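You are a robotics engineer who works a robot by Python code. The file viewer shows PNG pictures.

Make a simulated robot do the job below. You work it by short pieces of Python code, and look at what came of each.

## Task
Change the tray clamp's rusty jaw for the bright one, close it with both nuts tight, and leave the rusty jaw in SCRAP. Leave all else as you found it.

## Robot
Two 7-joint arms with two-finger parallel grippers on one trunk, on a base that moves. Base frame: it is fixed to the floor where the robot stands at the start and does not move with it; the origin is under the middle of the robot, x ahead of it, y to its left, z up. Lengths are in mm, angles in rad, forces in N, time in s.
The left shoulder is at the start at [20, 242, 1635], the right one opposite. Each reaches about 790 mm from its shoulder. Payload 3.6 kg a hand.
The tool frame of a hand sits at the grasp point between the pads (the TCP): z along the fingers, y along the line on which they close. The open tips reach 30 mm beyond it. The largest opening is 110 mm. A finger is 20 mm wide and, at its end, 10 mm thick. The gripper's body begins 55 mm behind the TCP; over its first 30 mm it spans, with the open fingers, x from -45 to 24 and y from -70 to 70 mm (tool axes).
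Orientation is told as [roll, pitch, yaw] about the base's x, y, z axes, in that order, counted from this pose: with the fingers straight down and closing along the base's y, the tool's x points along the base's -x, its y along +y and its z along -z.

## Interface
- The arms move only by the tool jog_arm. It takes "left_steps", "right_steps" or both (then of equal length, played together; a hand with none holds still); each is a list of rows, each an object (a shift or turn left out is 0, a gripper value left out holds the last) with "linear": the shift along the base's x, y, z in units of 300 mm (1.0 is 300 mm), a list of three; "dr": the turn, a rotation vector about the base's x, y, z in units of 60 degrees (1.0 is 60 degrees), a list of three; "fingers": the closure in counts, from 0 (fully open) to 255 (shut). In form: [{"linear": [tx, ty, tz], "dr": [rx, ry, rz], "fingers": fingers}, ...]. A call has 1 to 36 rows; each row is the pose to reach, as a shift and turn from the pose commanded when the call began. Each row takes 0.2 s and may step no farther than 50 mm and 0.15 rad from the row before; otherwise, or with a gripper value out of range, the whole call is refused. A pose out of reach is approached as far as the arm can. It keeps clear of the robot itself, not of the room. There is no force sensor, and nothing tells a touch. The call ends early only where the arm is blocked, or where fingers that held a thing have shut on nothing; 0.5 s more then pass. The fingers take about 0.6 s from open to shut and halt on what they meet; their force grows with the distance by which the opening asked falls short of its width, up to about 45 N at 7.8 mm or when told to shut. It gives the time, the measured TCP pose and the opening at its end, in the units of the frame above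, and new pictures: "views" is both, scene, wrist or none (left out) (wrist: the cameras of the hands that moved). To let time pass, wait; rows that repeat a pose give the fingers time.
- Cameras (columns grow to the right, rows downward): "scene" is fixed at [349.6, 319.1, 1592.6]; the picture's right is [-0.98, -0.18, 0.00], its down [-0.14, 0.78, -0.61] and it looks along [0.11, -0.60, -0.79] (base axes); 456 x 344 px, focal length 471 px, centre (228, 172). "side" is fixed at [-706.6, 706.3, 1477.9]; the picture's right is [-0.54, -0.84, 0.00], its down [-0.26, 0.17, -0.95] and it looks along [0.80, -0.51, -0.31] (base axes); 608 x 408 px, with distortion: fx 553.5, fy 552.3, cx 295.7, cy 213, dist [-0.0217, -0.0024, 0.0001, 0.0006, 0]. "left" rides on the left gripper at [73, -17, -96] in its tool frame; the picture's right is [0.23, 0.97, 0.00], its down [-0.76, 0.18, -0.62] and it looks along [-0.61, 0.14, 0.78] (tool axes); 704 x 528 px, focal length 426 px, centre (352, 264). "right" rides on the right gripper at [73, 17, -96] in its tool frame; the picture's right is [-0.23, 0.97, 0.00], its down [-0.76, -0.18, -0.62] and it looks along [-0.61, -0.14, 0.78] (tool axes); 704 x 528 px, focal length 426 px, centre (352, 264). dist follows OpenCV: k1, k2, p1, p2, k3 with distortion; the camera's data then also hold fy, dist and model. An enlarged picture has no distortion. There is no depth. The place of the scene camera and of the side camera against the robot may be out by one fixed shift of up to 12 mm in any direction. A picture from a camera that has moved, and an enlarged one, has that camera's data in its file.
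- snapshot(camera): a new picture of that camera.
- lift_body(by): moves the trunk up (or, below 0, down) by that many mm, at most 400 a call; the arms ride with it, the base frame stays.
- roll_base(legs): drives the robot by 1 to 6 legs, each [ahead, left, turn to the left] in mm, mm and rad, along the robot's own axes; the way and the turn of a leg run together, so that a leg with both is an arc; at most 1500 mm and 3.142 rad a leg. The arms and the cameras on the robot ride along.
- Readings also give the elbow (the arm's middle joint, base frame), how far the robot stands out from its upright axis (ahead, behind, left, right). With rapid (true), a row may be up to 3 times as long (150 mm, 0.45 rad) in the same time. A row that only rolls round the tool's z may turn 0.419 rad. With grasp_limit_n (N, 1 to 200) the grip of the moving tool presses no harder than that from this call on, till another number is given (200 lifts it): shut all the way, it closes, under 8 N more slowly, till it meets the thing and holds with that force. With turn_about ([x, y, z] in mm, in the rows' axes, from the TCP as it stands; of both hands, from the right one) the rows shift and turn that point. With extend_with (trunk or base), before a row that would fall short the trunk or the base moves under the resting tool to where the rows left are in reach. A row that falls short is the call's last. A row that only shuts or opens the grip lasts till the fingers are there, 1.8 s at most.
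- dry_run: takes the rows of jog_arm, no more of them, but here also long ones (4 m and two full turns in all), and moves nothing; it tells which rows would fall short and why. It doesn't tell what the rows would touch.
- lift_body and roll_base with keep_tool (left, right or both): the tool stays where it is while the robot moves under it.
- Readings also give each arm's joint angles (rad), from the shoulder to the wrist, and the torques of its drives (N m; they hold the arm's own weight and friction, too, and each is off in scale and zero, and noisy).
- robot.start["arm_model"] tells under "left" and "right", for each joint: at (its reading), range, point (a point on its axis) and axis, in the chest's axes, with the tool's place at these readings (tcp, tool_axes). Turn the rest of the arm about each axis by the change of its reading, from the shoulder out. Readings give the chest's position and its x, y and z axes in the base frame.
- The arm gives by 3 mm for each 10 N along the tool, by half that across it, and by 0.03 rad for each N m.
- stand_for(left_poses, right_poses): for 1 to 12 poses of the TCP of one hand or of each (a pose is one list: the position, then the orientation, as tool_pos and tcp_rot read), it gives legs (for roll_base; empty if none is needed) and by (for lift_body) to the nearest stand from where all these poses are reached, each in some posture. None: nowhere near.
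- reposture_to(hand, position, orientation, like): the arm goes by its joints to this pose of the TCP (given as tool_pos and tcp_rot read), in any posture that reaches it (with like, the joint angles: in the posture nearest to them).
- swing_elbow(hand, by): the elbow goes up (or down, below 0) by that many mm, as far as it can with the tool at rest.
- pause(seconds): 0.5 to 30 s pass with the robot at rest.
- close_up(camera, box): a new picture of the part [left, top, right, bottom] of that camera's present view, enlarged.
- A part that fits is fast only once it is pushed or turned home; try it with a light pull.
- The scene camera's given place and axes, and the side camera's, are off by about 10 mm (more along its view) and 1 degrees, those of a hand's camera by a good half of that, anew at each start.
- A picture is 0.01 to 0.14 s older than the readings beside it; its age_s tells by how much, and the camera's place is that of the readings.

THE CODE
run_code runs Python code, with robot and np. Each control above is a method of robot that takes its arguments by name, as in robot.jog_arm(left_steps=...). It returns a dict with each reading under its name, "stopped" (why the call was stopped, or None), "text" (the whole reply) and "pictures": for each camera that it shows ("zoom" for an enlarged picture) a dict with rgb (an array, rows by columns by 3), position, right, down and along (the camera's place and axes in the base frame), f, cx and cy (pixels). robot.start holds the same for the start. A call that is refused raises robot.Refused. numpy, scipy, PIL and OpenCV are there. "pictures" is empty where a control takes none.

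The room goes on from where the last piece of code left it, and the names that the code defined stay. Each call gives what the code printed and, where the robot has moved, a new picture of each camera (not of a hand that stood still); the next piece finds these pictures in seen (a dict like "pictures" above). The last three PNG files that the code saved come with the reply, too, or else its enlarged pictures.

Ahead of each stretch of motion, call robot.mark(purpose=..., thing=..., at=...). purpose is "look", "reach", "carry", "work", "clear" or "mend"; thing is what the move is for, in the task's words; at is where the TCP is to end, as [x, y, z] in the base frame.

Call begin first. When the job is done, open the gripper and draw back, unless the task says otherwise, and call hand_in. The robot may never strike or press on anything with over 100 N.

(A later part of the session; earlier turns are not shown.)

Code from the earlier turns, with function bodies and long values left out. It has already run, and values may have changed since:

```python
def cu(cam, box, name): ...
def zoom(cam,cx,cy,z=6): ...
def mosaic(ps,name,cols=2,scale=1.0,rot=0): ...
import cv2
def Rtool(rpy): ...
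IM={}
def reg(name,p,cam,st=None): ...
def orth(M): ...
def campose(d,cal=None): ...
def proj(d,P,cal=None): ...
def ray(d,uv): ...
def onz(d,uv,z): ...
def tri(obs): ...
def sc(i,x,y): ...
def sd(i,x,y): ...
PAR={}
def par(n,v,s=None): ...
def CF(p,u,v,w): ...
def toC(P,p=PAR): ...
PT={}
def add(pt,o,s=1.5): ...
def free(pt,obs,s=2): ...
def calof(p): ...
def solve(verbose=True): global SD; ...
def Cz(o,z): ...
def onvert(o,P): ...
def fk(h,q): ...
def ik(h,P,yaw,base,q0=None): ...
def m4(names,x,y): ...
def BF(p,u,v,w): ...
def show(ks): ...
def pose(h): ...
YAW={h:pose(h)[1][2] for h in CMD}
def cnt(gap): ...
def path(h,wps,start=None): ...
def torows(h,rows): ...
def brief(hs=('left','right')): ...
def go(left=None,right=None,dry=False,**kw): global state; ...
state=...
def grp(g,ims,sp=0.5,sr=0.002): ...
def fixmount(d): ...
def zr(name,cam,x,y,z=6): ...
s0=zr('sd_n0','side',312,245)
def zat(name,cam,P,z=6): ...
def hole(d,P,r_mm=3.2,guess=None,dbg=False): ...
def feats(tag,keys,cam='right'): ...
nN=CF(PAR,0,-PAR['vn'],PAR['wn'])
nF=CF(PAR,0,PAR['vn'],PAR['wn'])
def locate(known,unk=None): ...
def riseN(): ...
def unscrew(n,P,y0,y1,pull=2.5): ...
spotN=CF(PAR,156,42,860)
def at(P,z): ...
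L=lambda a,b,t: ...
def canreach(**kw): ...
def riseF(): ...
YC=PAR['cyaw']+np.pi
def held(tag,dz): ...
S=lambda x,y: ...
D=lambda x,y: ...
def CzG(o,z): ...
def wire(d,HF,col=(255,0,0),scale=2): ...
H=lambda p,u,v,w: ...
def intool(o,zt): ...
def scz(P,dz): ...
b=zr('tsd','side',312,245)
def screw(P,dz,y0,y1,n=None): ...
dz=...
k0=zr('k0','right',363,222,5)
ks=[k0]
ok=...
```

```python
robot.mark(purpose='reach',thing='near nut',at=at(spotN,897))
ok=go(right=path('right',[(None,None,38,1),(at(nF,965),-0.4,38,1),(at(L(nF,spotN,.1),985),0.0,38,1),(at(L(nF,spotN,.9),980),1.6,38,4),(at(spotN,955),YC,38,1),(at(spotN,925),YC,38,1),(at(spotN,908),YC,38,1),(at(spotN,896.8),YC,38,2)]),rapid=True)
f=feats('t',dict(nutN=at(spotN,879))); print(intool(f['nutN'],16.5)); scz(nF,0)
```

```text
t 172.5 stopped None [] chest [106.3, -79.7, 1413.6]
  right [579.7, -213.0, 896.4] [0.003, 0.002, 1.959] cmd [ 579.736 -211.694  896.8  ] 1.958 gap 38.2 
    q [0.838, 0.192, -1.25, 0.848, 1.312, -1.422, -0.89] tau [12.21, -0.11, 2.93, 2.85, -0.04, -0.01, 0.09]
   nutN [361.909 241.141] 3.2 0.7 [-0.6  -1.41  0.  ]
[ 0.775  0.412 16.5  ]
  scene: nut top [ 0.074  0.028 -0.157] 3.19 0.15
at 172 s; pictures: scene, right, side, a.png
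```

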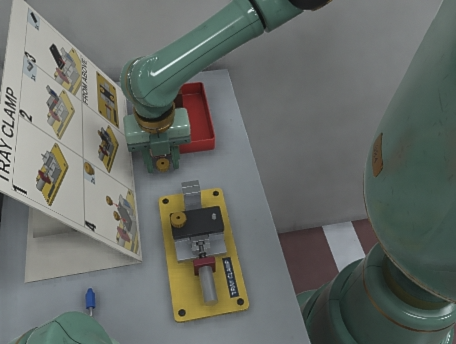

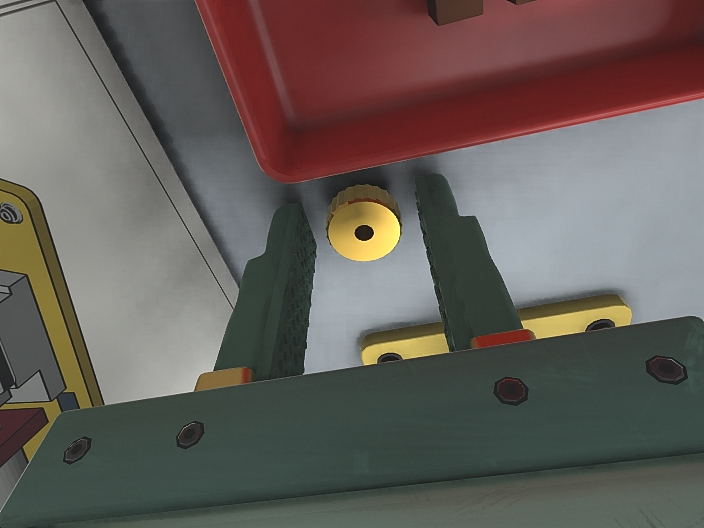

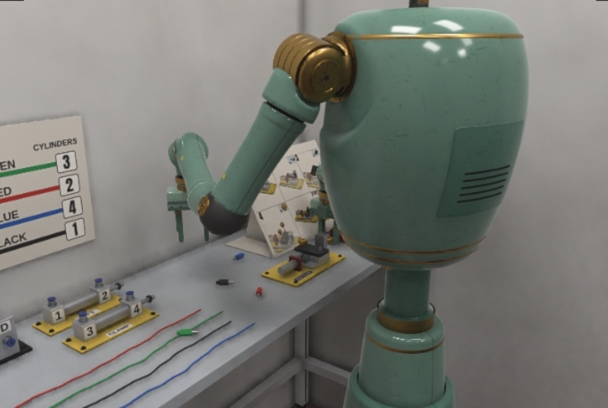

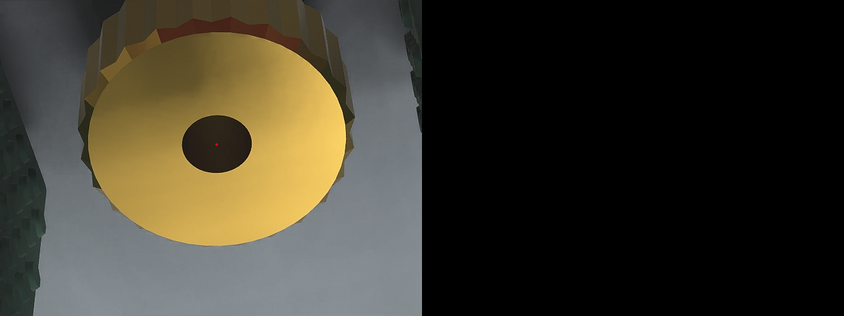

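```python
robot.mark(purpose='carry',thing='near nut',at=at(nN,946))
ok=go(right=path('right',[(None,None,0,1),(at(spotN,920),None,0,1),(at(spotN,955),2.25,0,1),(at(L(nN,spotN,.87),984),2.62,0,1),(at(L(nN,spotN,.08),990),4.25,0,4),(at(nN,979),4.6,0,1),(at(nN,966),4.65,0,1),(at(nN,957.5),4.65,0,2)]),rapid=True)
f=feats('t',dict(nutN=at(nN,939.6),nutF=None,SrF=None))
x=locate([(f['nutF'],nF),(f['SrF'],PT['SrF'](PAR,None))])
d=IM['tnutN']; it=intool(f['nutN'],16.6); print(it, d['tp']+x[:3]+d['tR']@it-nN)
a=zr('tsc','scene',205,212); b=zr('tsd','side',305,245)
c,r,s=hole(a,at(nN,939.6)); print('scene',c,r,s,onz(a,c,939.6)-nN)
mosaic([a],'b.png',1,2); mosaic([b['rgb'][90:260,260:490]],'c.png',1,4)
```

```text
t 175.5 stopped None [] chest [106.3, -79.7, 1413.4]
  right [455.8, -93.9, 957.4] [0.002, -0.002, -1.63] cmd [454.258 -94.367 957.5  ] 4.65 gap 24.5 
    q [0.874, 0.216, -1.524, 1.492, 1.395, -1.7, -2.819] tau [10.24, -1.58, 4.21, 3.63, -0.02, 0.1, 0.11]
   nutN [378.49  264.619] 3.3 0.67 [ 1.02 -0.57  0.  ]
   nutF [373.416 252.217] 3.28 0.54 [0.77 0.22 0.  ]
   SrF [367.319 256.545] 2.31 0.31 [0.86 0.19 0.  ]
  tool [454.727 -94.346 957.288] rot err [0. 0. 0.] dz 0.0 cost 0.4
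[-0.082  0.04  16.6  ] [ 0.536 -0.098 15.901]
scene [279.574 140.06 ] 3.1875 0.1839178 [ 0.6   -0.71  14.812]
at 176 s; pictures: scene, right, side, a.png, b.png, c.png
```

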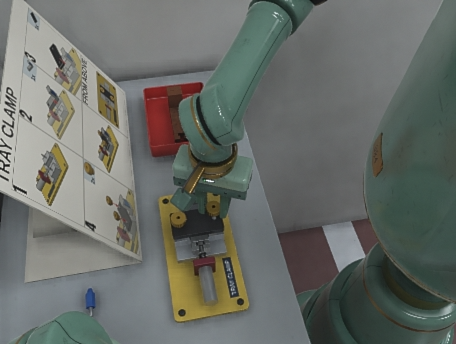

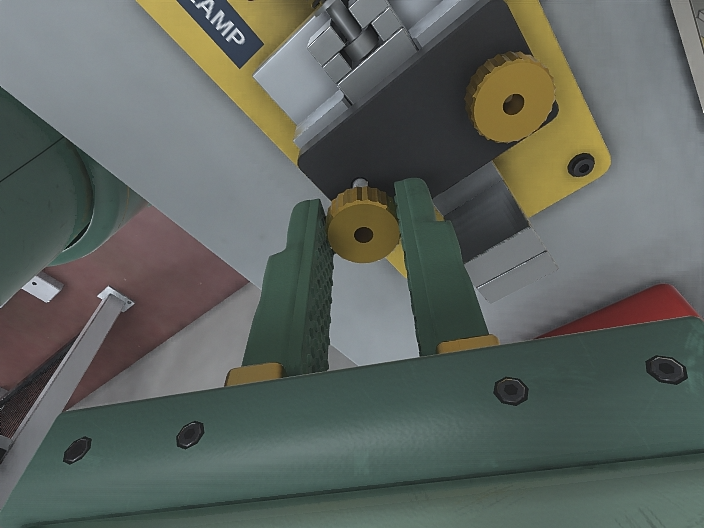

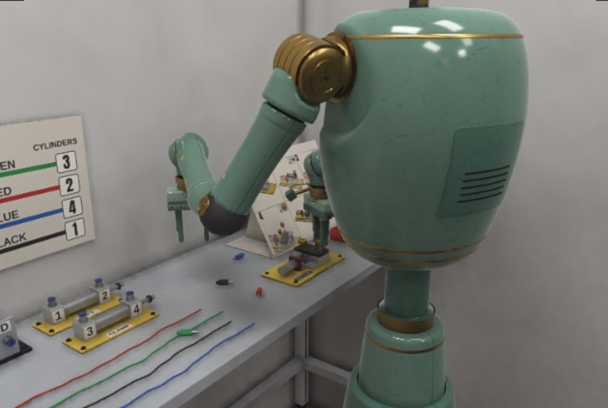

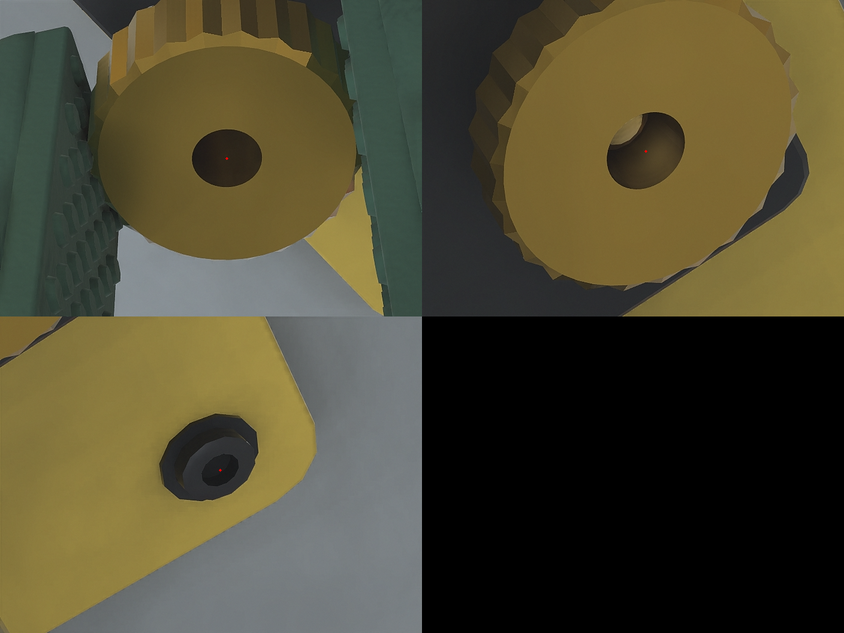

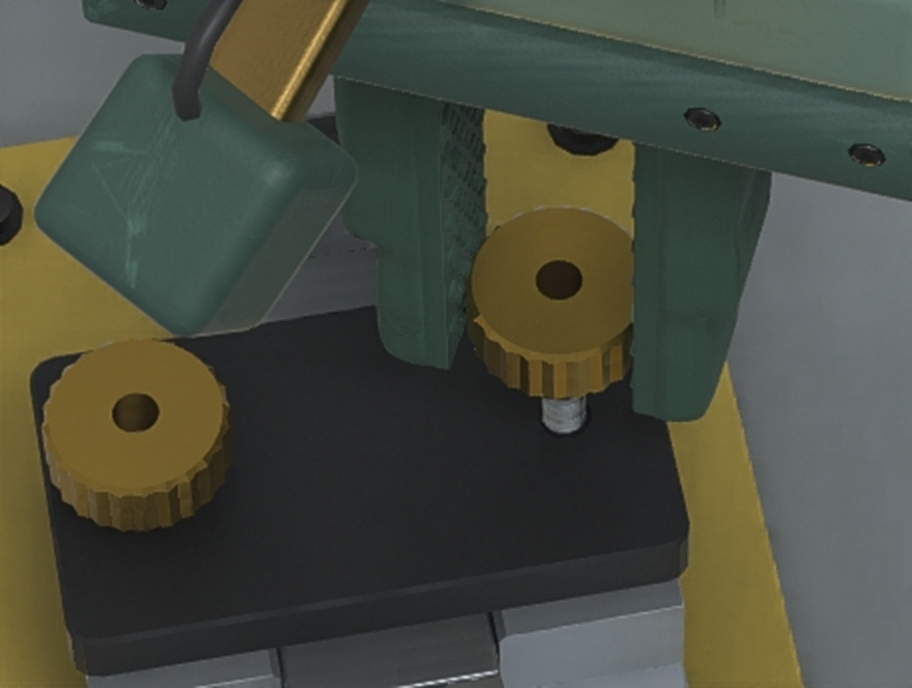

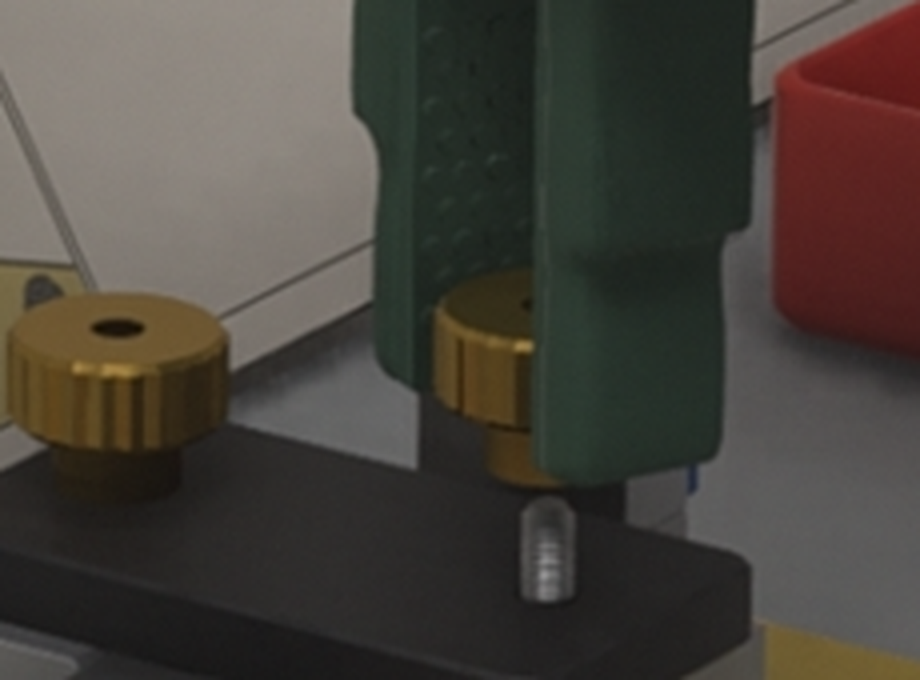

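```python
ok=go(right=path('right',[(at(nN+[-0.3,0.1,0],949.5),None,0,3)]))
dz=scz(nN,7.5)
if ok and dz<9:
    ok=go(right=path('right',[(at(nN,944.0),None,0,2)])); dz=scz(nN,4)
    if ok and abs(dz-4)<0.6:
        robot.mark(purpose='work',thing='near nut (screw on)',at=at(nN,942))
        ok=go(right=path('right',[(None,4.45,0,1),(None,-1.1,0,None)])); dz=scz(nN,3)
b=zr('tsd','side',312,245); mosaic([b['rgb'][130:260,200:400],s0['rgb'][130:260,200:400]],'c.png',2,4); mosaic([IM['tsc']],'b.png',1,2)
```

```text
t 176.5 stopped None [] chest [106.2, -79.7, 1413.4]
  right [453.7, -94.7, 948.9] [0.002, -0.002, -1.63] cmd [453.958 -94.267 949.5  ] 4.65 gap 24.5 
    q [0.862, 0.209, -1.527, 1.468, 1.374, -1.677, -2.838] tau [10.27, -2.27, 3.92, 3.34, 0.03, 0.1, 0.01]
  scene: nut top [-0.064 -0.014  7.891] 3.18 0.19
t 177.1 stopped None [] chest [104.7, -80.9, 1413.0]
  right [453.4, -93.7, 945.8] [0.002, -0.002, -1.632] cmd [454.258 -94.367 944.   ] 4.65 gap 24.5 
    q [0.857, 0.206, -1.529, 1.454, 1.363, -1.665, -2.848] tau [9.23, -1.97, 3.39, 2.51, 0.15, 0.14, 0.01]
  scene: nut top [-0.033 -0.007  3.877] 3.18 0.19
t 180.5 stopped None [] chest [105.9, -79.3, 1413.9]
  right [453.6, -93.8, 944.8] [0.003, -0.002, -1.101] cmd [454.258 -94.367 944.   ] -1.1 gap 24.5 
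    q [0.272, -0.106, -0.651, 1.454, 0.801, -2.126, 2.498] tau [8.14, -3.96, 1.23, 5.37, -0.37, 0.09, 0.06]
  scene: nut top [2.609 0.587 3.076] 3.2 0.01
at 181 s; pictures: scene, right, side, c.png, b.png
```

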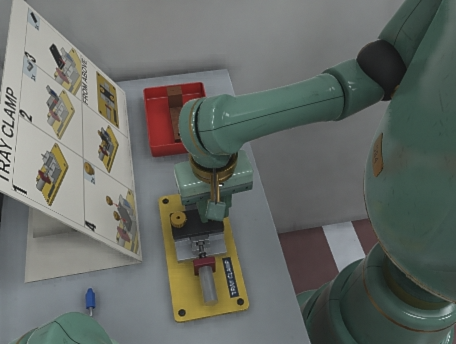

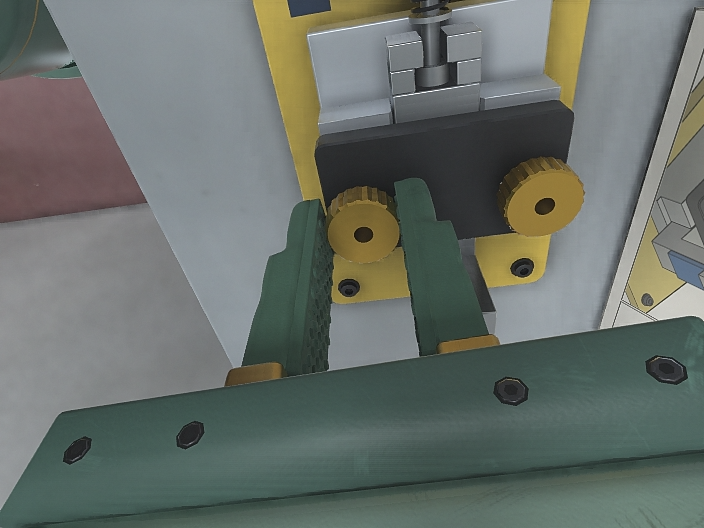

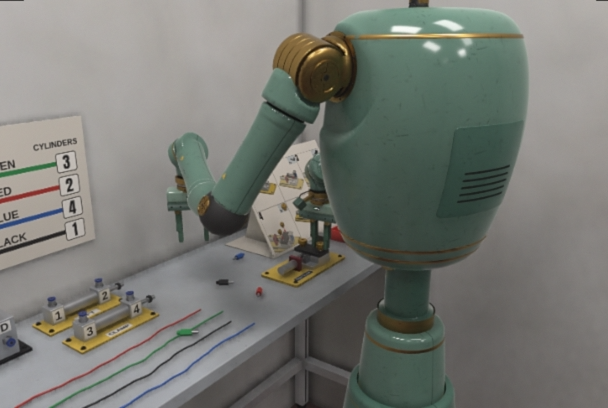

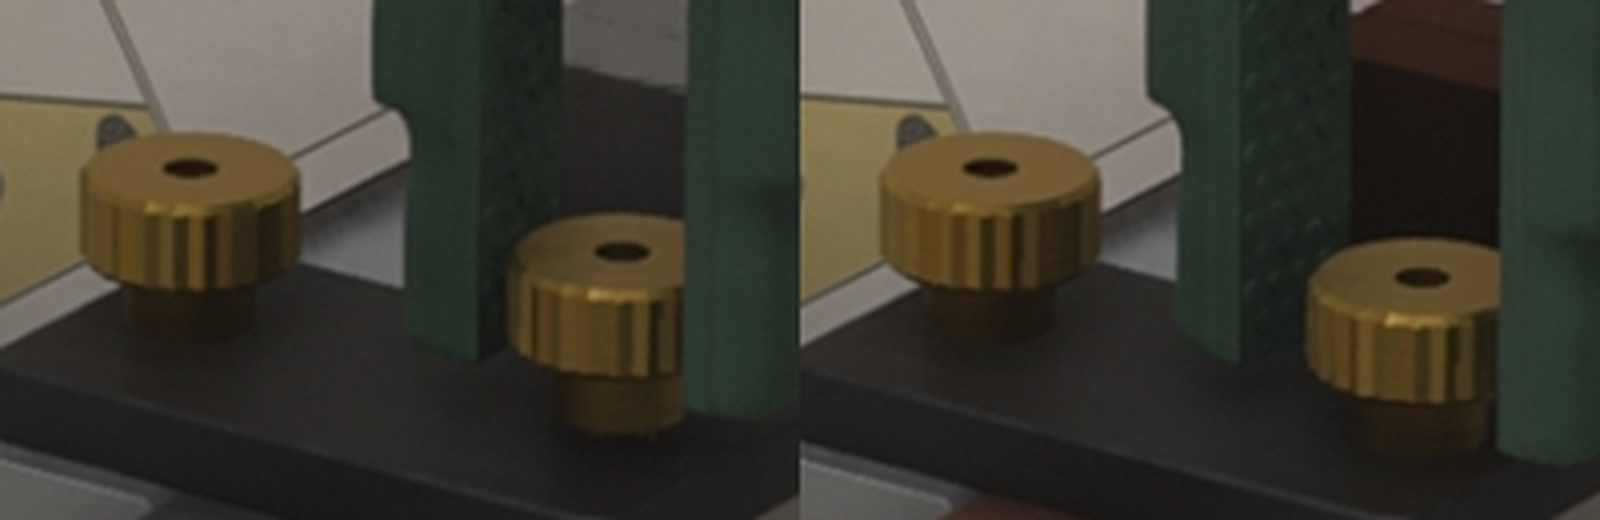

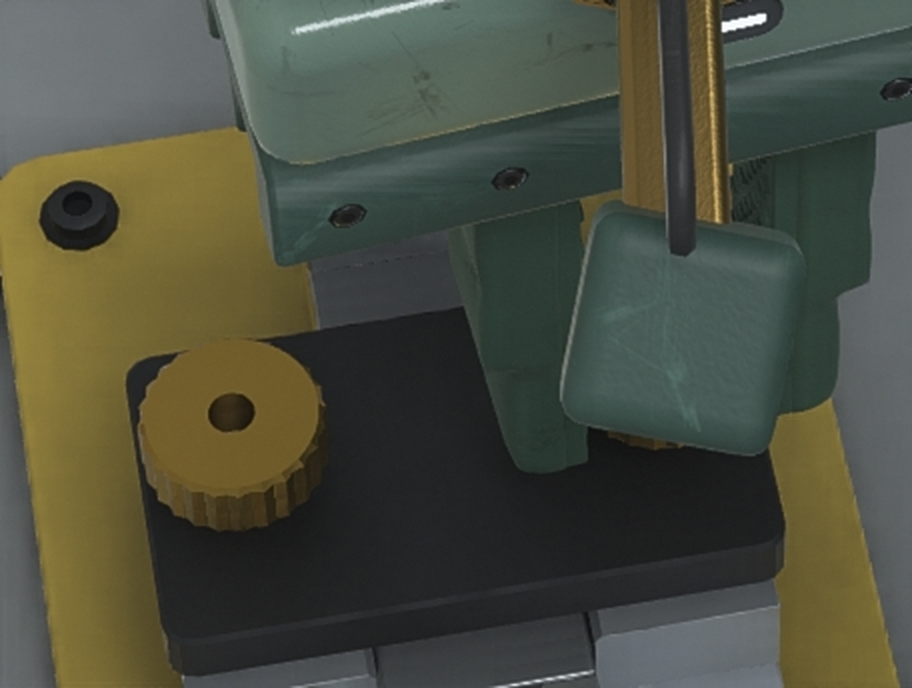

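```python
def sdz():
    b=zr('tsd','side',312,245)['rgb']
    T=s0['rgb'][192:207,345:366]; I=b[175:215,340:372]
    up=lambda x:cv2.resize(x,None,fx=8,fy=8,interpolation=cv2.INTER_CUBIC)
    m=cv2.matchTemplate(up(I),up(T),cv2.TM_CCOEFF_NORMED); _,v,_,l=cv2.minMaxLoc(m)
    dz=(192-(175+l[1]/8))/2.14; print('  side: near nut up by',round(dz,2),round(v,2)); return dz
dz=sdz()
for i in range(3):
    ok=screw(nN,dz,4.65,-1.1); d2=sdz()
    good=abs(dz-d2-0.915)<0.3; dz=d2
    if not ok or not good: break
mosaic([IM['tsd']['rgb'][130:260,200:400],s0['rgb'][130:260,200:400]],'c.png',2,3)
```

```text
side: near nut up by 3.04 0.99
t 188.3 stopped None [] chest [106.8, -78.2, 1414.8]
  right [453.6, -93.8, 944.6] [0.0, 0.004, -1.099] cmd [454.258 -94.367 944.837] -1.1 gap 24.5 
    q [0.281, -0.094, -0.667, 1.454, 0.822, -2.121, 2.51] tau [8.9, -3.66, 0.82, 5.64, -0.23, -0.22, -0.04]
  side: near nut up by 2.1 0.99
t 196.0 stopped None [] chest [105.8, -79.9, 1414.5]
  right [454.3, -94.0, 943.8] [0.003, 0.004, -1.104] cmd [454.258 -94.367 943.903] -1.1 gap 24.5 
    q [0.284, -0.089, -0.674, 1.452, 0.827, -2.121, 2.519] tau [7.85, -4.15, 1.39, 5.26, -0.38, -0.01, 0.09]
  side: near nut up by 1.23 0.99
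t 204.1 stopped None [] chest [105.7, -79.0, 1415.6]
  right [454.2, -95.0, 942.3] [-0.001, 0.005, -1.104] cmd [454.258 -94.367 943.027] -1.1 gap 24.5 
    q [0.288, -0.087, -0.677, 1.443, 0.827, -2.11, 2.517] tau [7.59, -3.11, 1.47, 4.8, -0.63, -0.32, 0.09]
  side: near nut up by 0.35 0.99
at 204 s; pictures: scene, side, c.png
```

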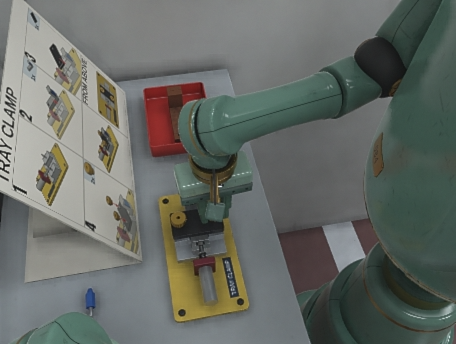

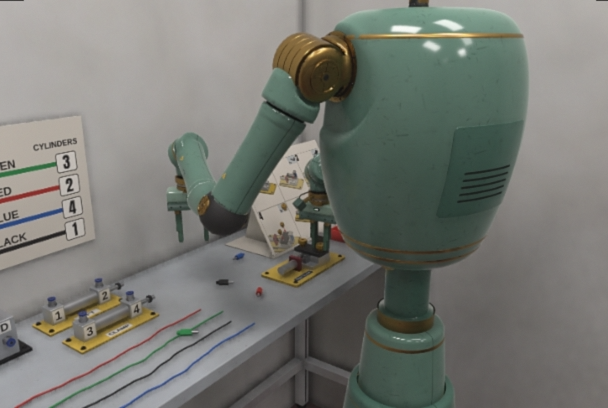

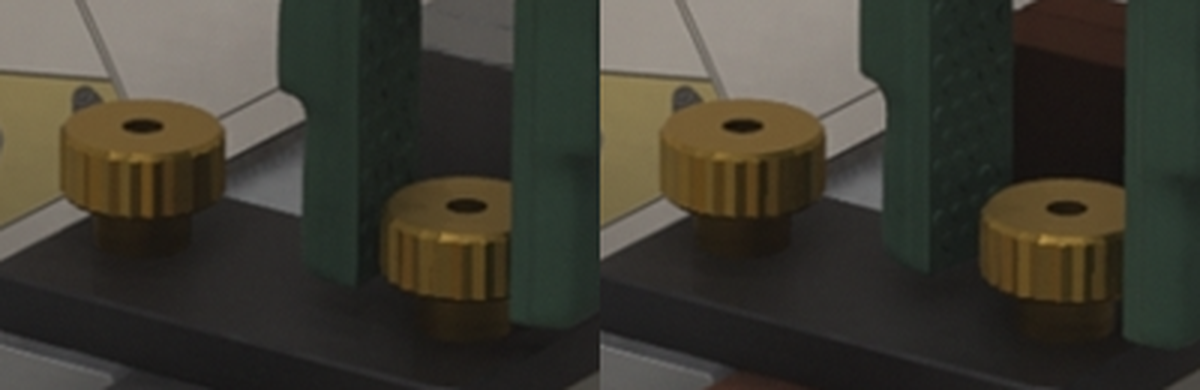

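```python
ok=screw(nN,dz,2.0,-0.15,7)
ks=[zr('k0','right',363,222,5)]
for i in range(4):
    if abs(state['right_joint torques'][6])>0.72 or not ok: break
    ok=go(right=path('right',[(None,YAW['right']-[0.45,0.17,0.17,0.17][i],0,[4,2,2,2][i])])); sdz(); ks.append(zr('k1','right',363,222,5))
mosaic(ks,'a.png',2,0.8)
```

```text
t 209.2 stopped None [] chest [105.8, -80.6, 1413.9]
  right [454.5, -95.5, 942.3] [0.0, 0.003, -0.147] cmd [454.258 -94.367 942.15 ] -0.15 gap 24.7 
    q [0.429, 0.049, -0.911, 1.443, 1.038, -2.046, 1.728] tau [8.81, -3.58, 2.07, 4.37, -0.08, 0.14, 0.21]
t 210.4 stopped None [] chest [106.1, -80.6, 1413.9]
  right [455.3, -94.7, 942.6] [-0.003, 0.006, -0.59] cmd [454.258 -94.367 942.15 ] -0.6 gap 24.7 
    q [0.363, -0.007, -0.806, 1.445, 0.955, -2.086, 2.105] tau [6.76, -3.05, 1.48, 5.04, 0.18, -0.05, 0.47]
  side: near nut up by 0.0 1.0
t 211.8 stopped None [] chest [105.5, -80.6, 1413.9]
  right [454.9, -94.5, 942.5] [-0.001, 0.005, -0.764] cmd [454.258 -94.367 942.15 ] -0.77 gap 24.2 
    q [0.337, -0.033, -0.761, 1.443, 0.916, -2.096, 2.246] tau [7.12, -2.86, 1.17, 4.53, -0.03, 0.42, 0.1]
  side: near nut up by 0.0 1.0
t 212.6 stopped None [] chest [105.6, -80.8, 1414.4]
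  right [455.2, -94.7, 942.4] [-0.002, 0.006, -0.925] cmd [454.258 -94.367 942.15 ] -0.94 gap 24.2 
    q [0.323, -0.051, -0.733, 1.44, 0.888, -2.101, 2.384] tau [7.37, -3.89, 1.65, 4.82, -0.03, 0.37, 0.74]
  side: near nut up by -0.06 1.0
at 213 s; pictures: scene, right, side, a.png
```

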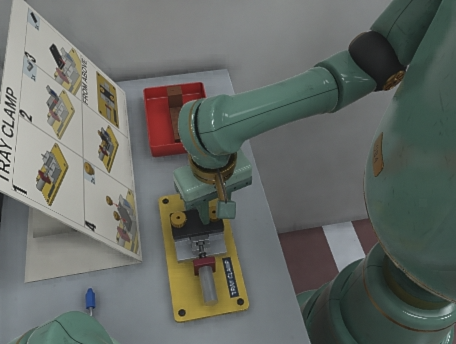

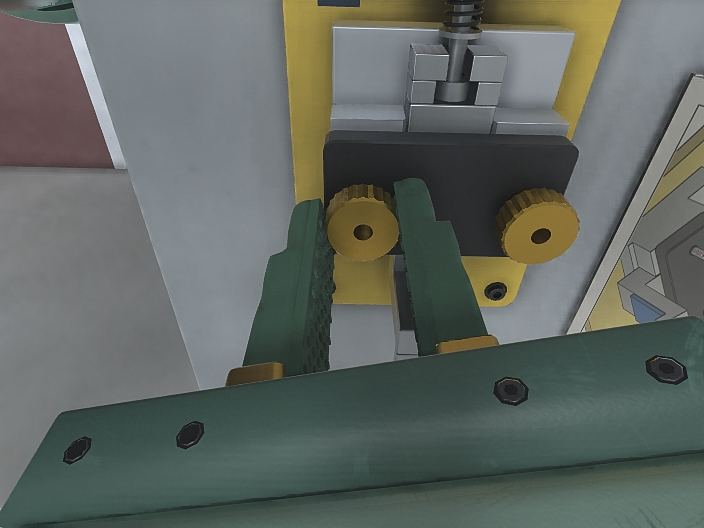

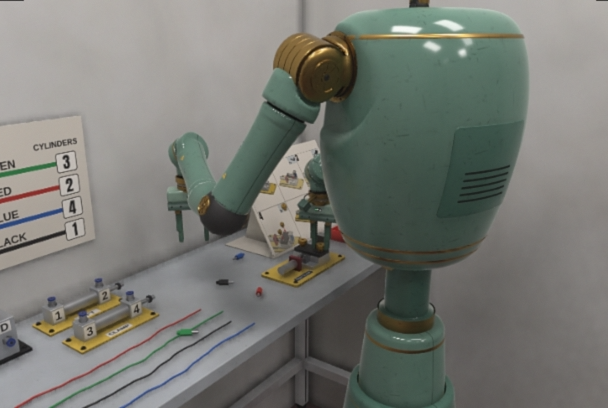

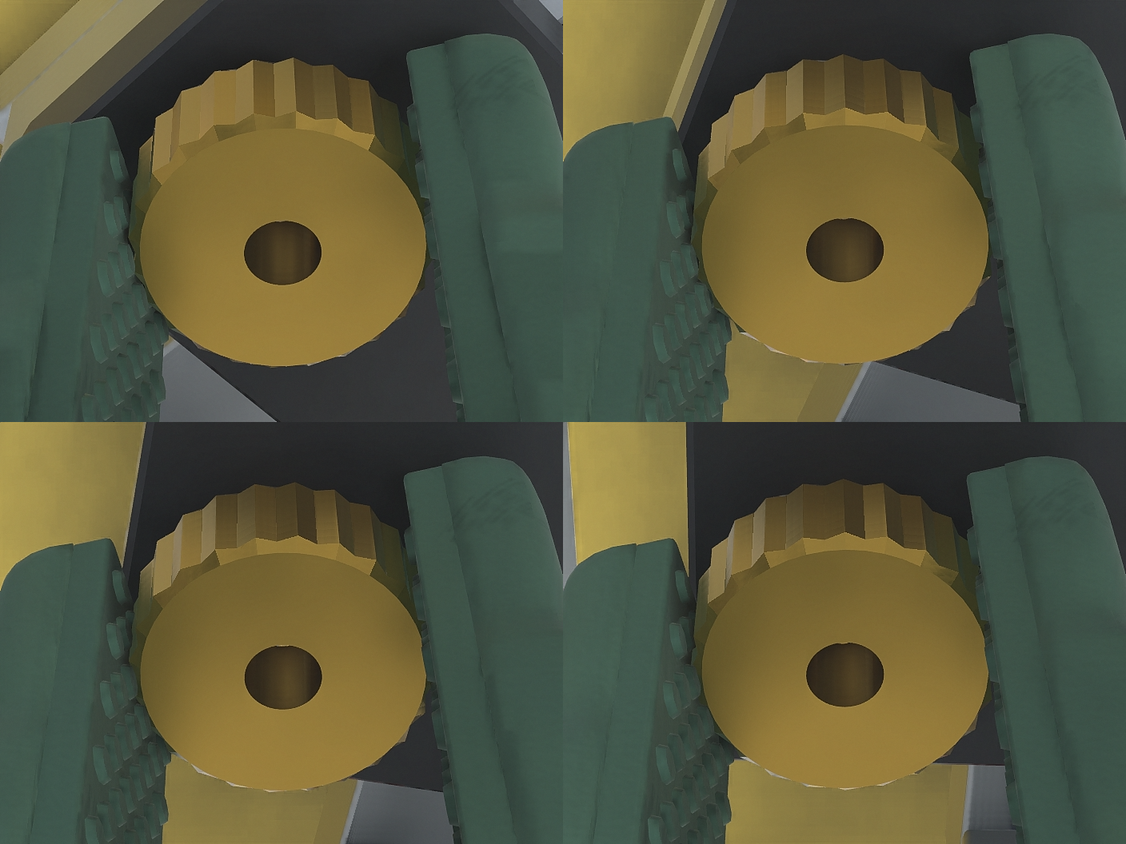

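```python
end=CF(PAR,75,-115,1060)
robot.mark(purpose='clear',thing='tray clamp',at=at(end,1060))
ok=go(right=path('right',[(None,None,40,1),(at(nN,965),None,40,1),(at(nN,1000),None,40,1),(end,None,90,3)]))
scz(nN,0); scz(nF,0); sdz()
a=zr('fin1','scene',197,210); b=zr('fin2','scene',203,255); c=zr('fin3','scene',180,120,4)
mosaic([a,b,c,IM['sc0'],IM['sc1'],IM['scTray']],'a.png',3,1.15)
a=zr('fin4','side',305,260); b=zr('fin5','side',300,300,2)
mosaic([a,b,IM['sd1'],IM['sdW']],'b.png',2,1.25)
```

```text
t 216.0 stopped None [] chest [107.9, -79.3, 1414.2]
  right [402.6, -196.1, 1058.5] [0.0, 0.002, -0.94] cmd [ 403.899 -196.006 1060.   ] -0.94 gap 90.4 
    q [1.375, 0.578, -1.932, 2.115, 1.592, -1.508, 3.012] tau [10.51, 0.02, 4.32, 1.61, 0.13, -0.05, -0.05]
  scene: nut top [-0.037 -0.008 -0.093] 3.19 0.16
  scene: nut top [ 0.066  0.024 -0.162] 3.18 0.16
  side: near nut up by 0.0 0.99
at 216 s; pictures: scene, right, side, a.png, b.png
```

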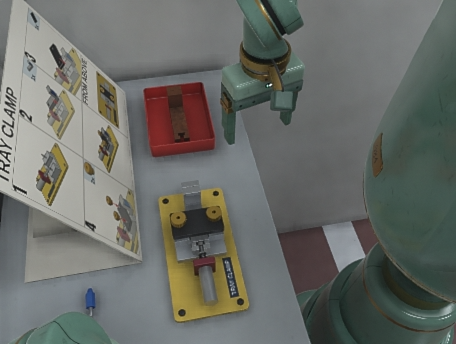

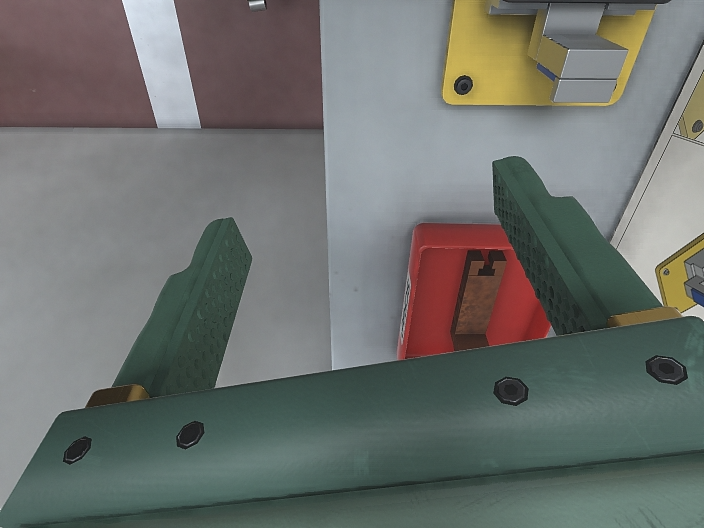

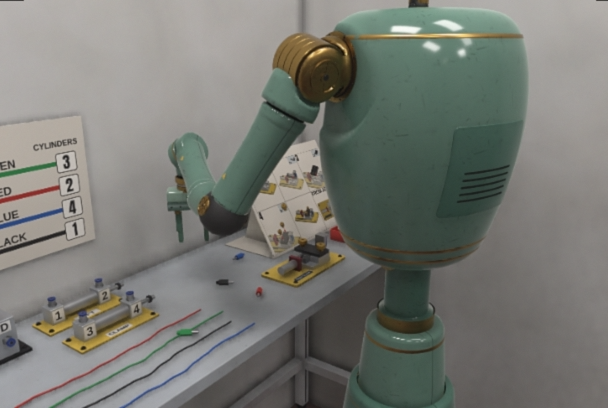

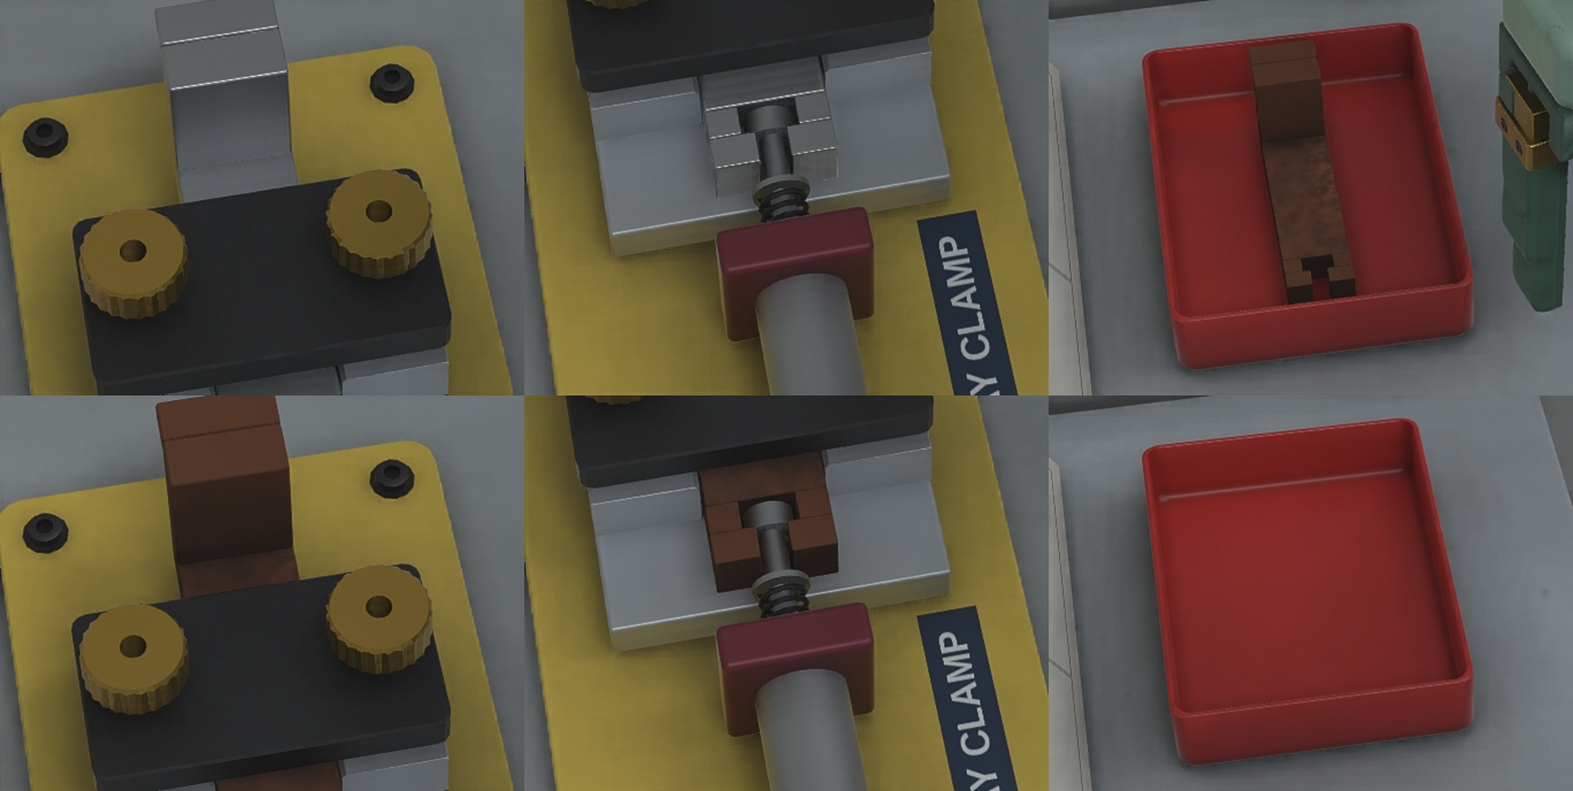

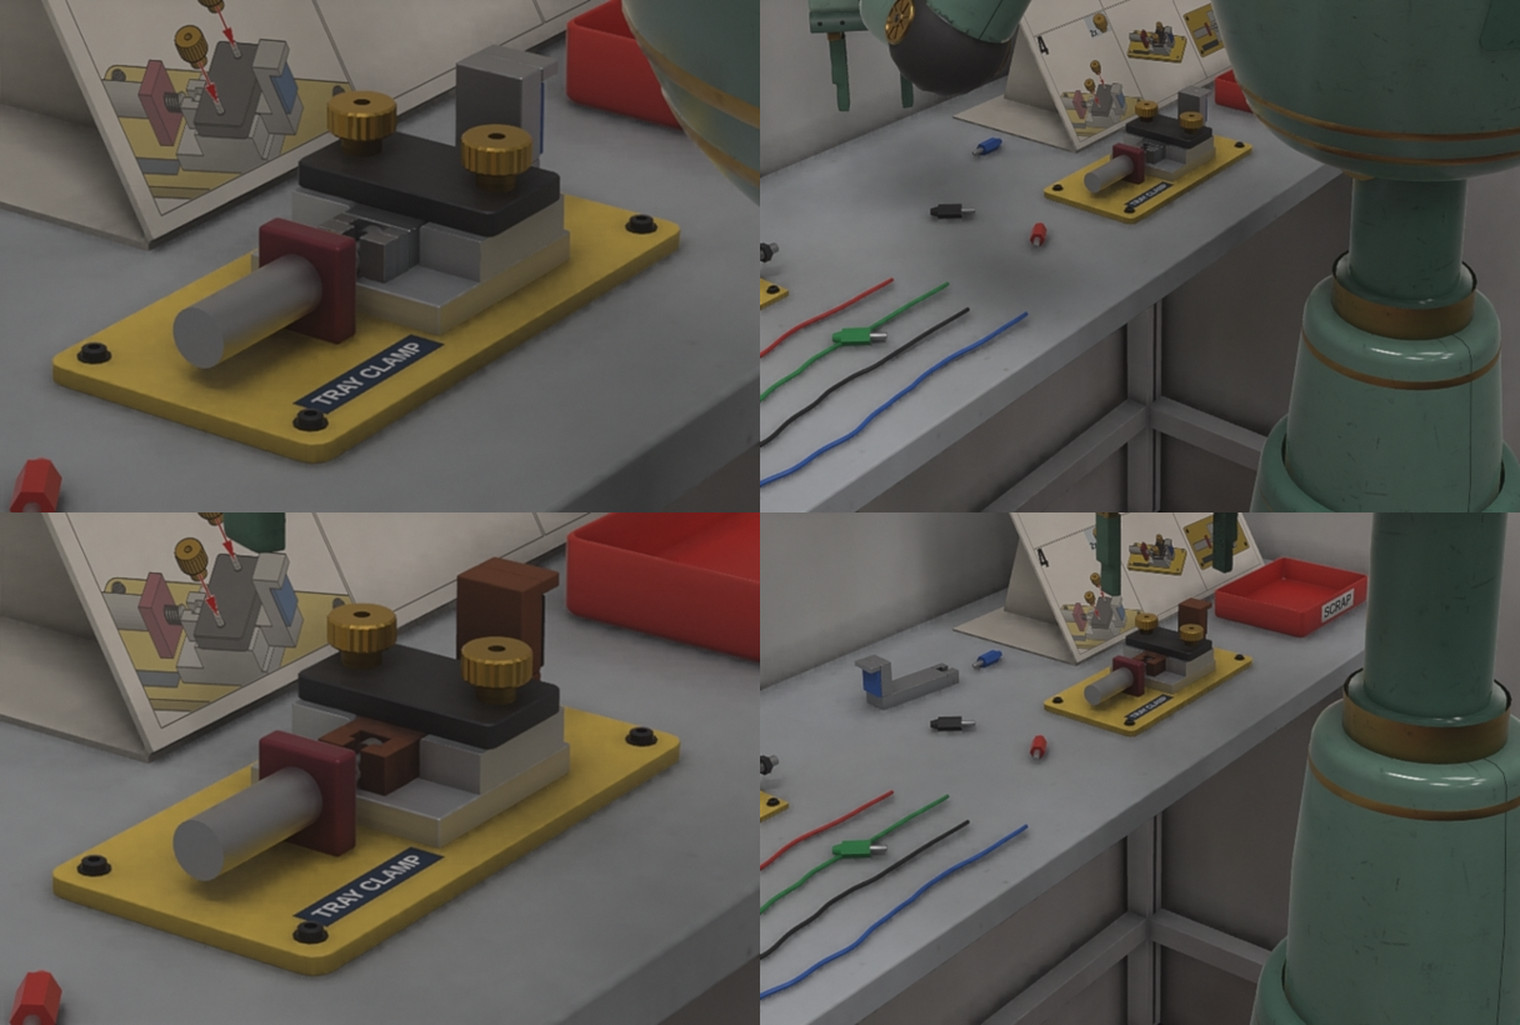

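Request:
hand_in()

```text
Handed in.
```

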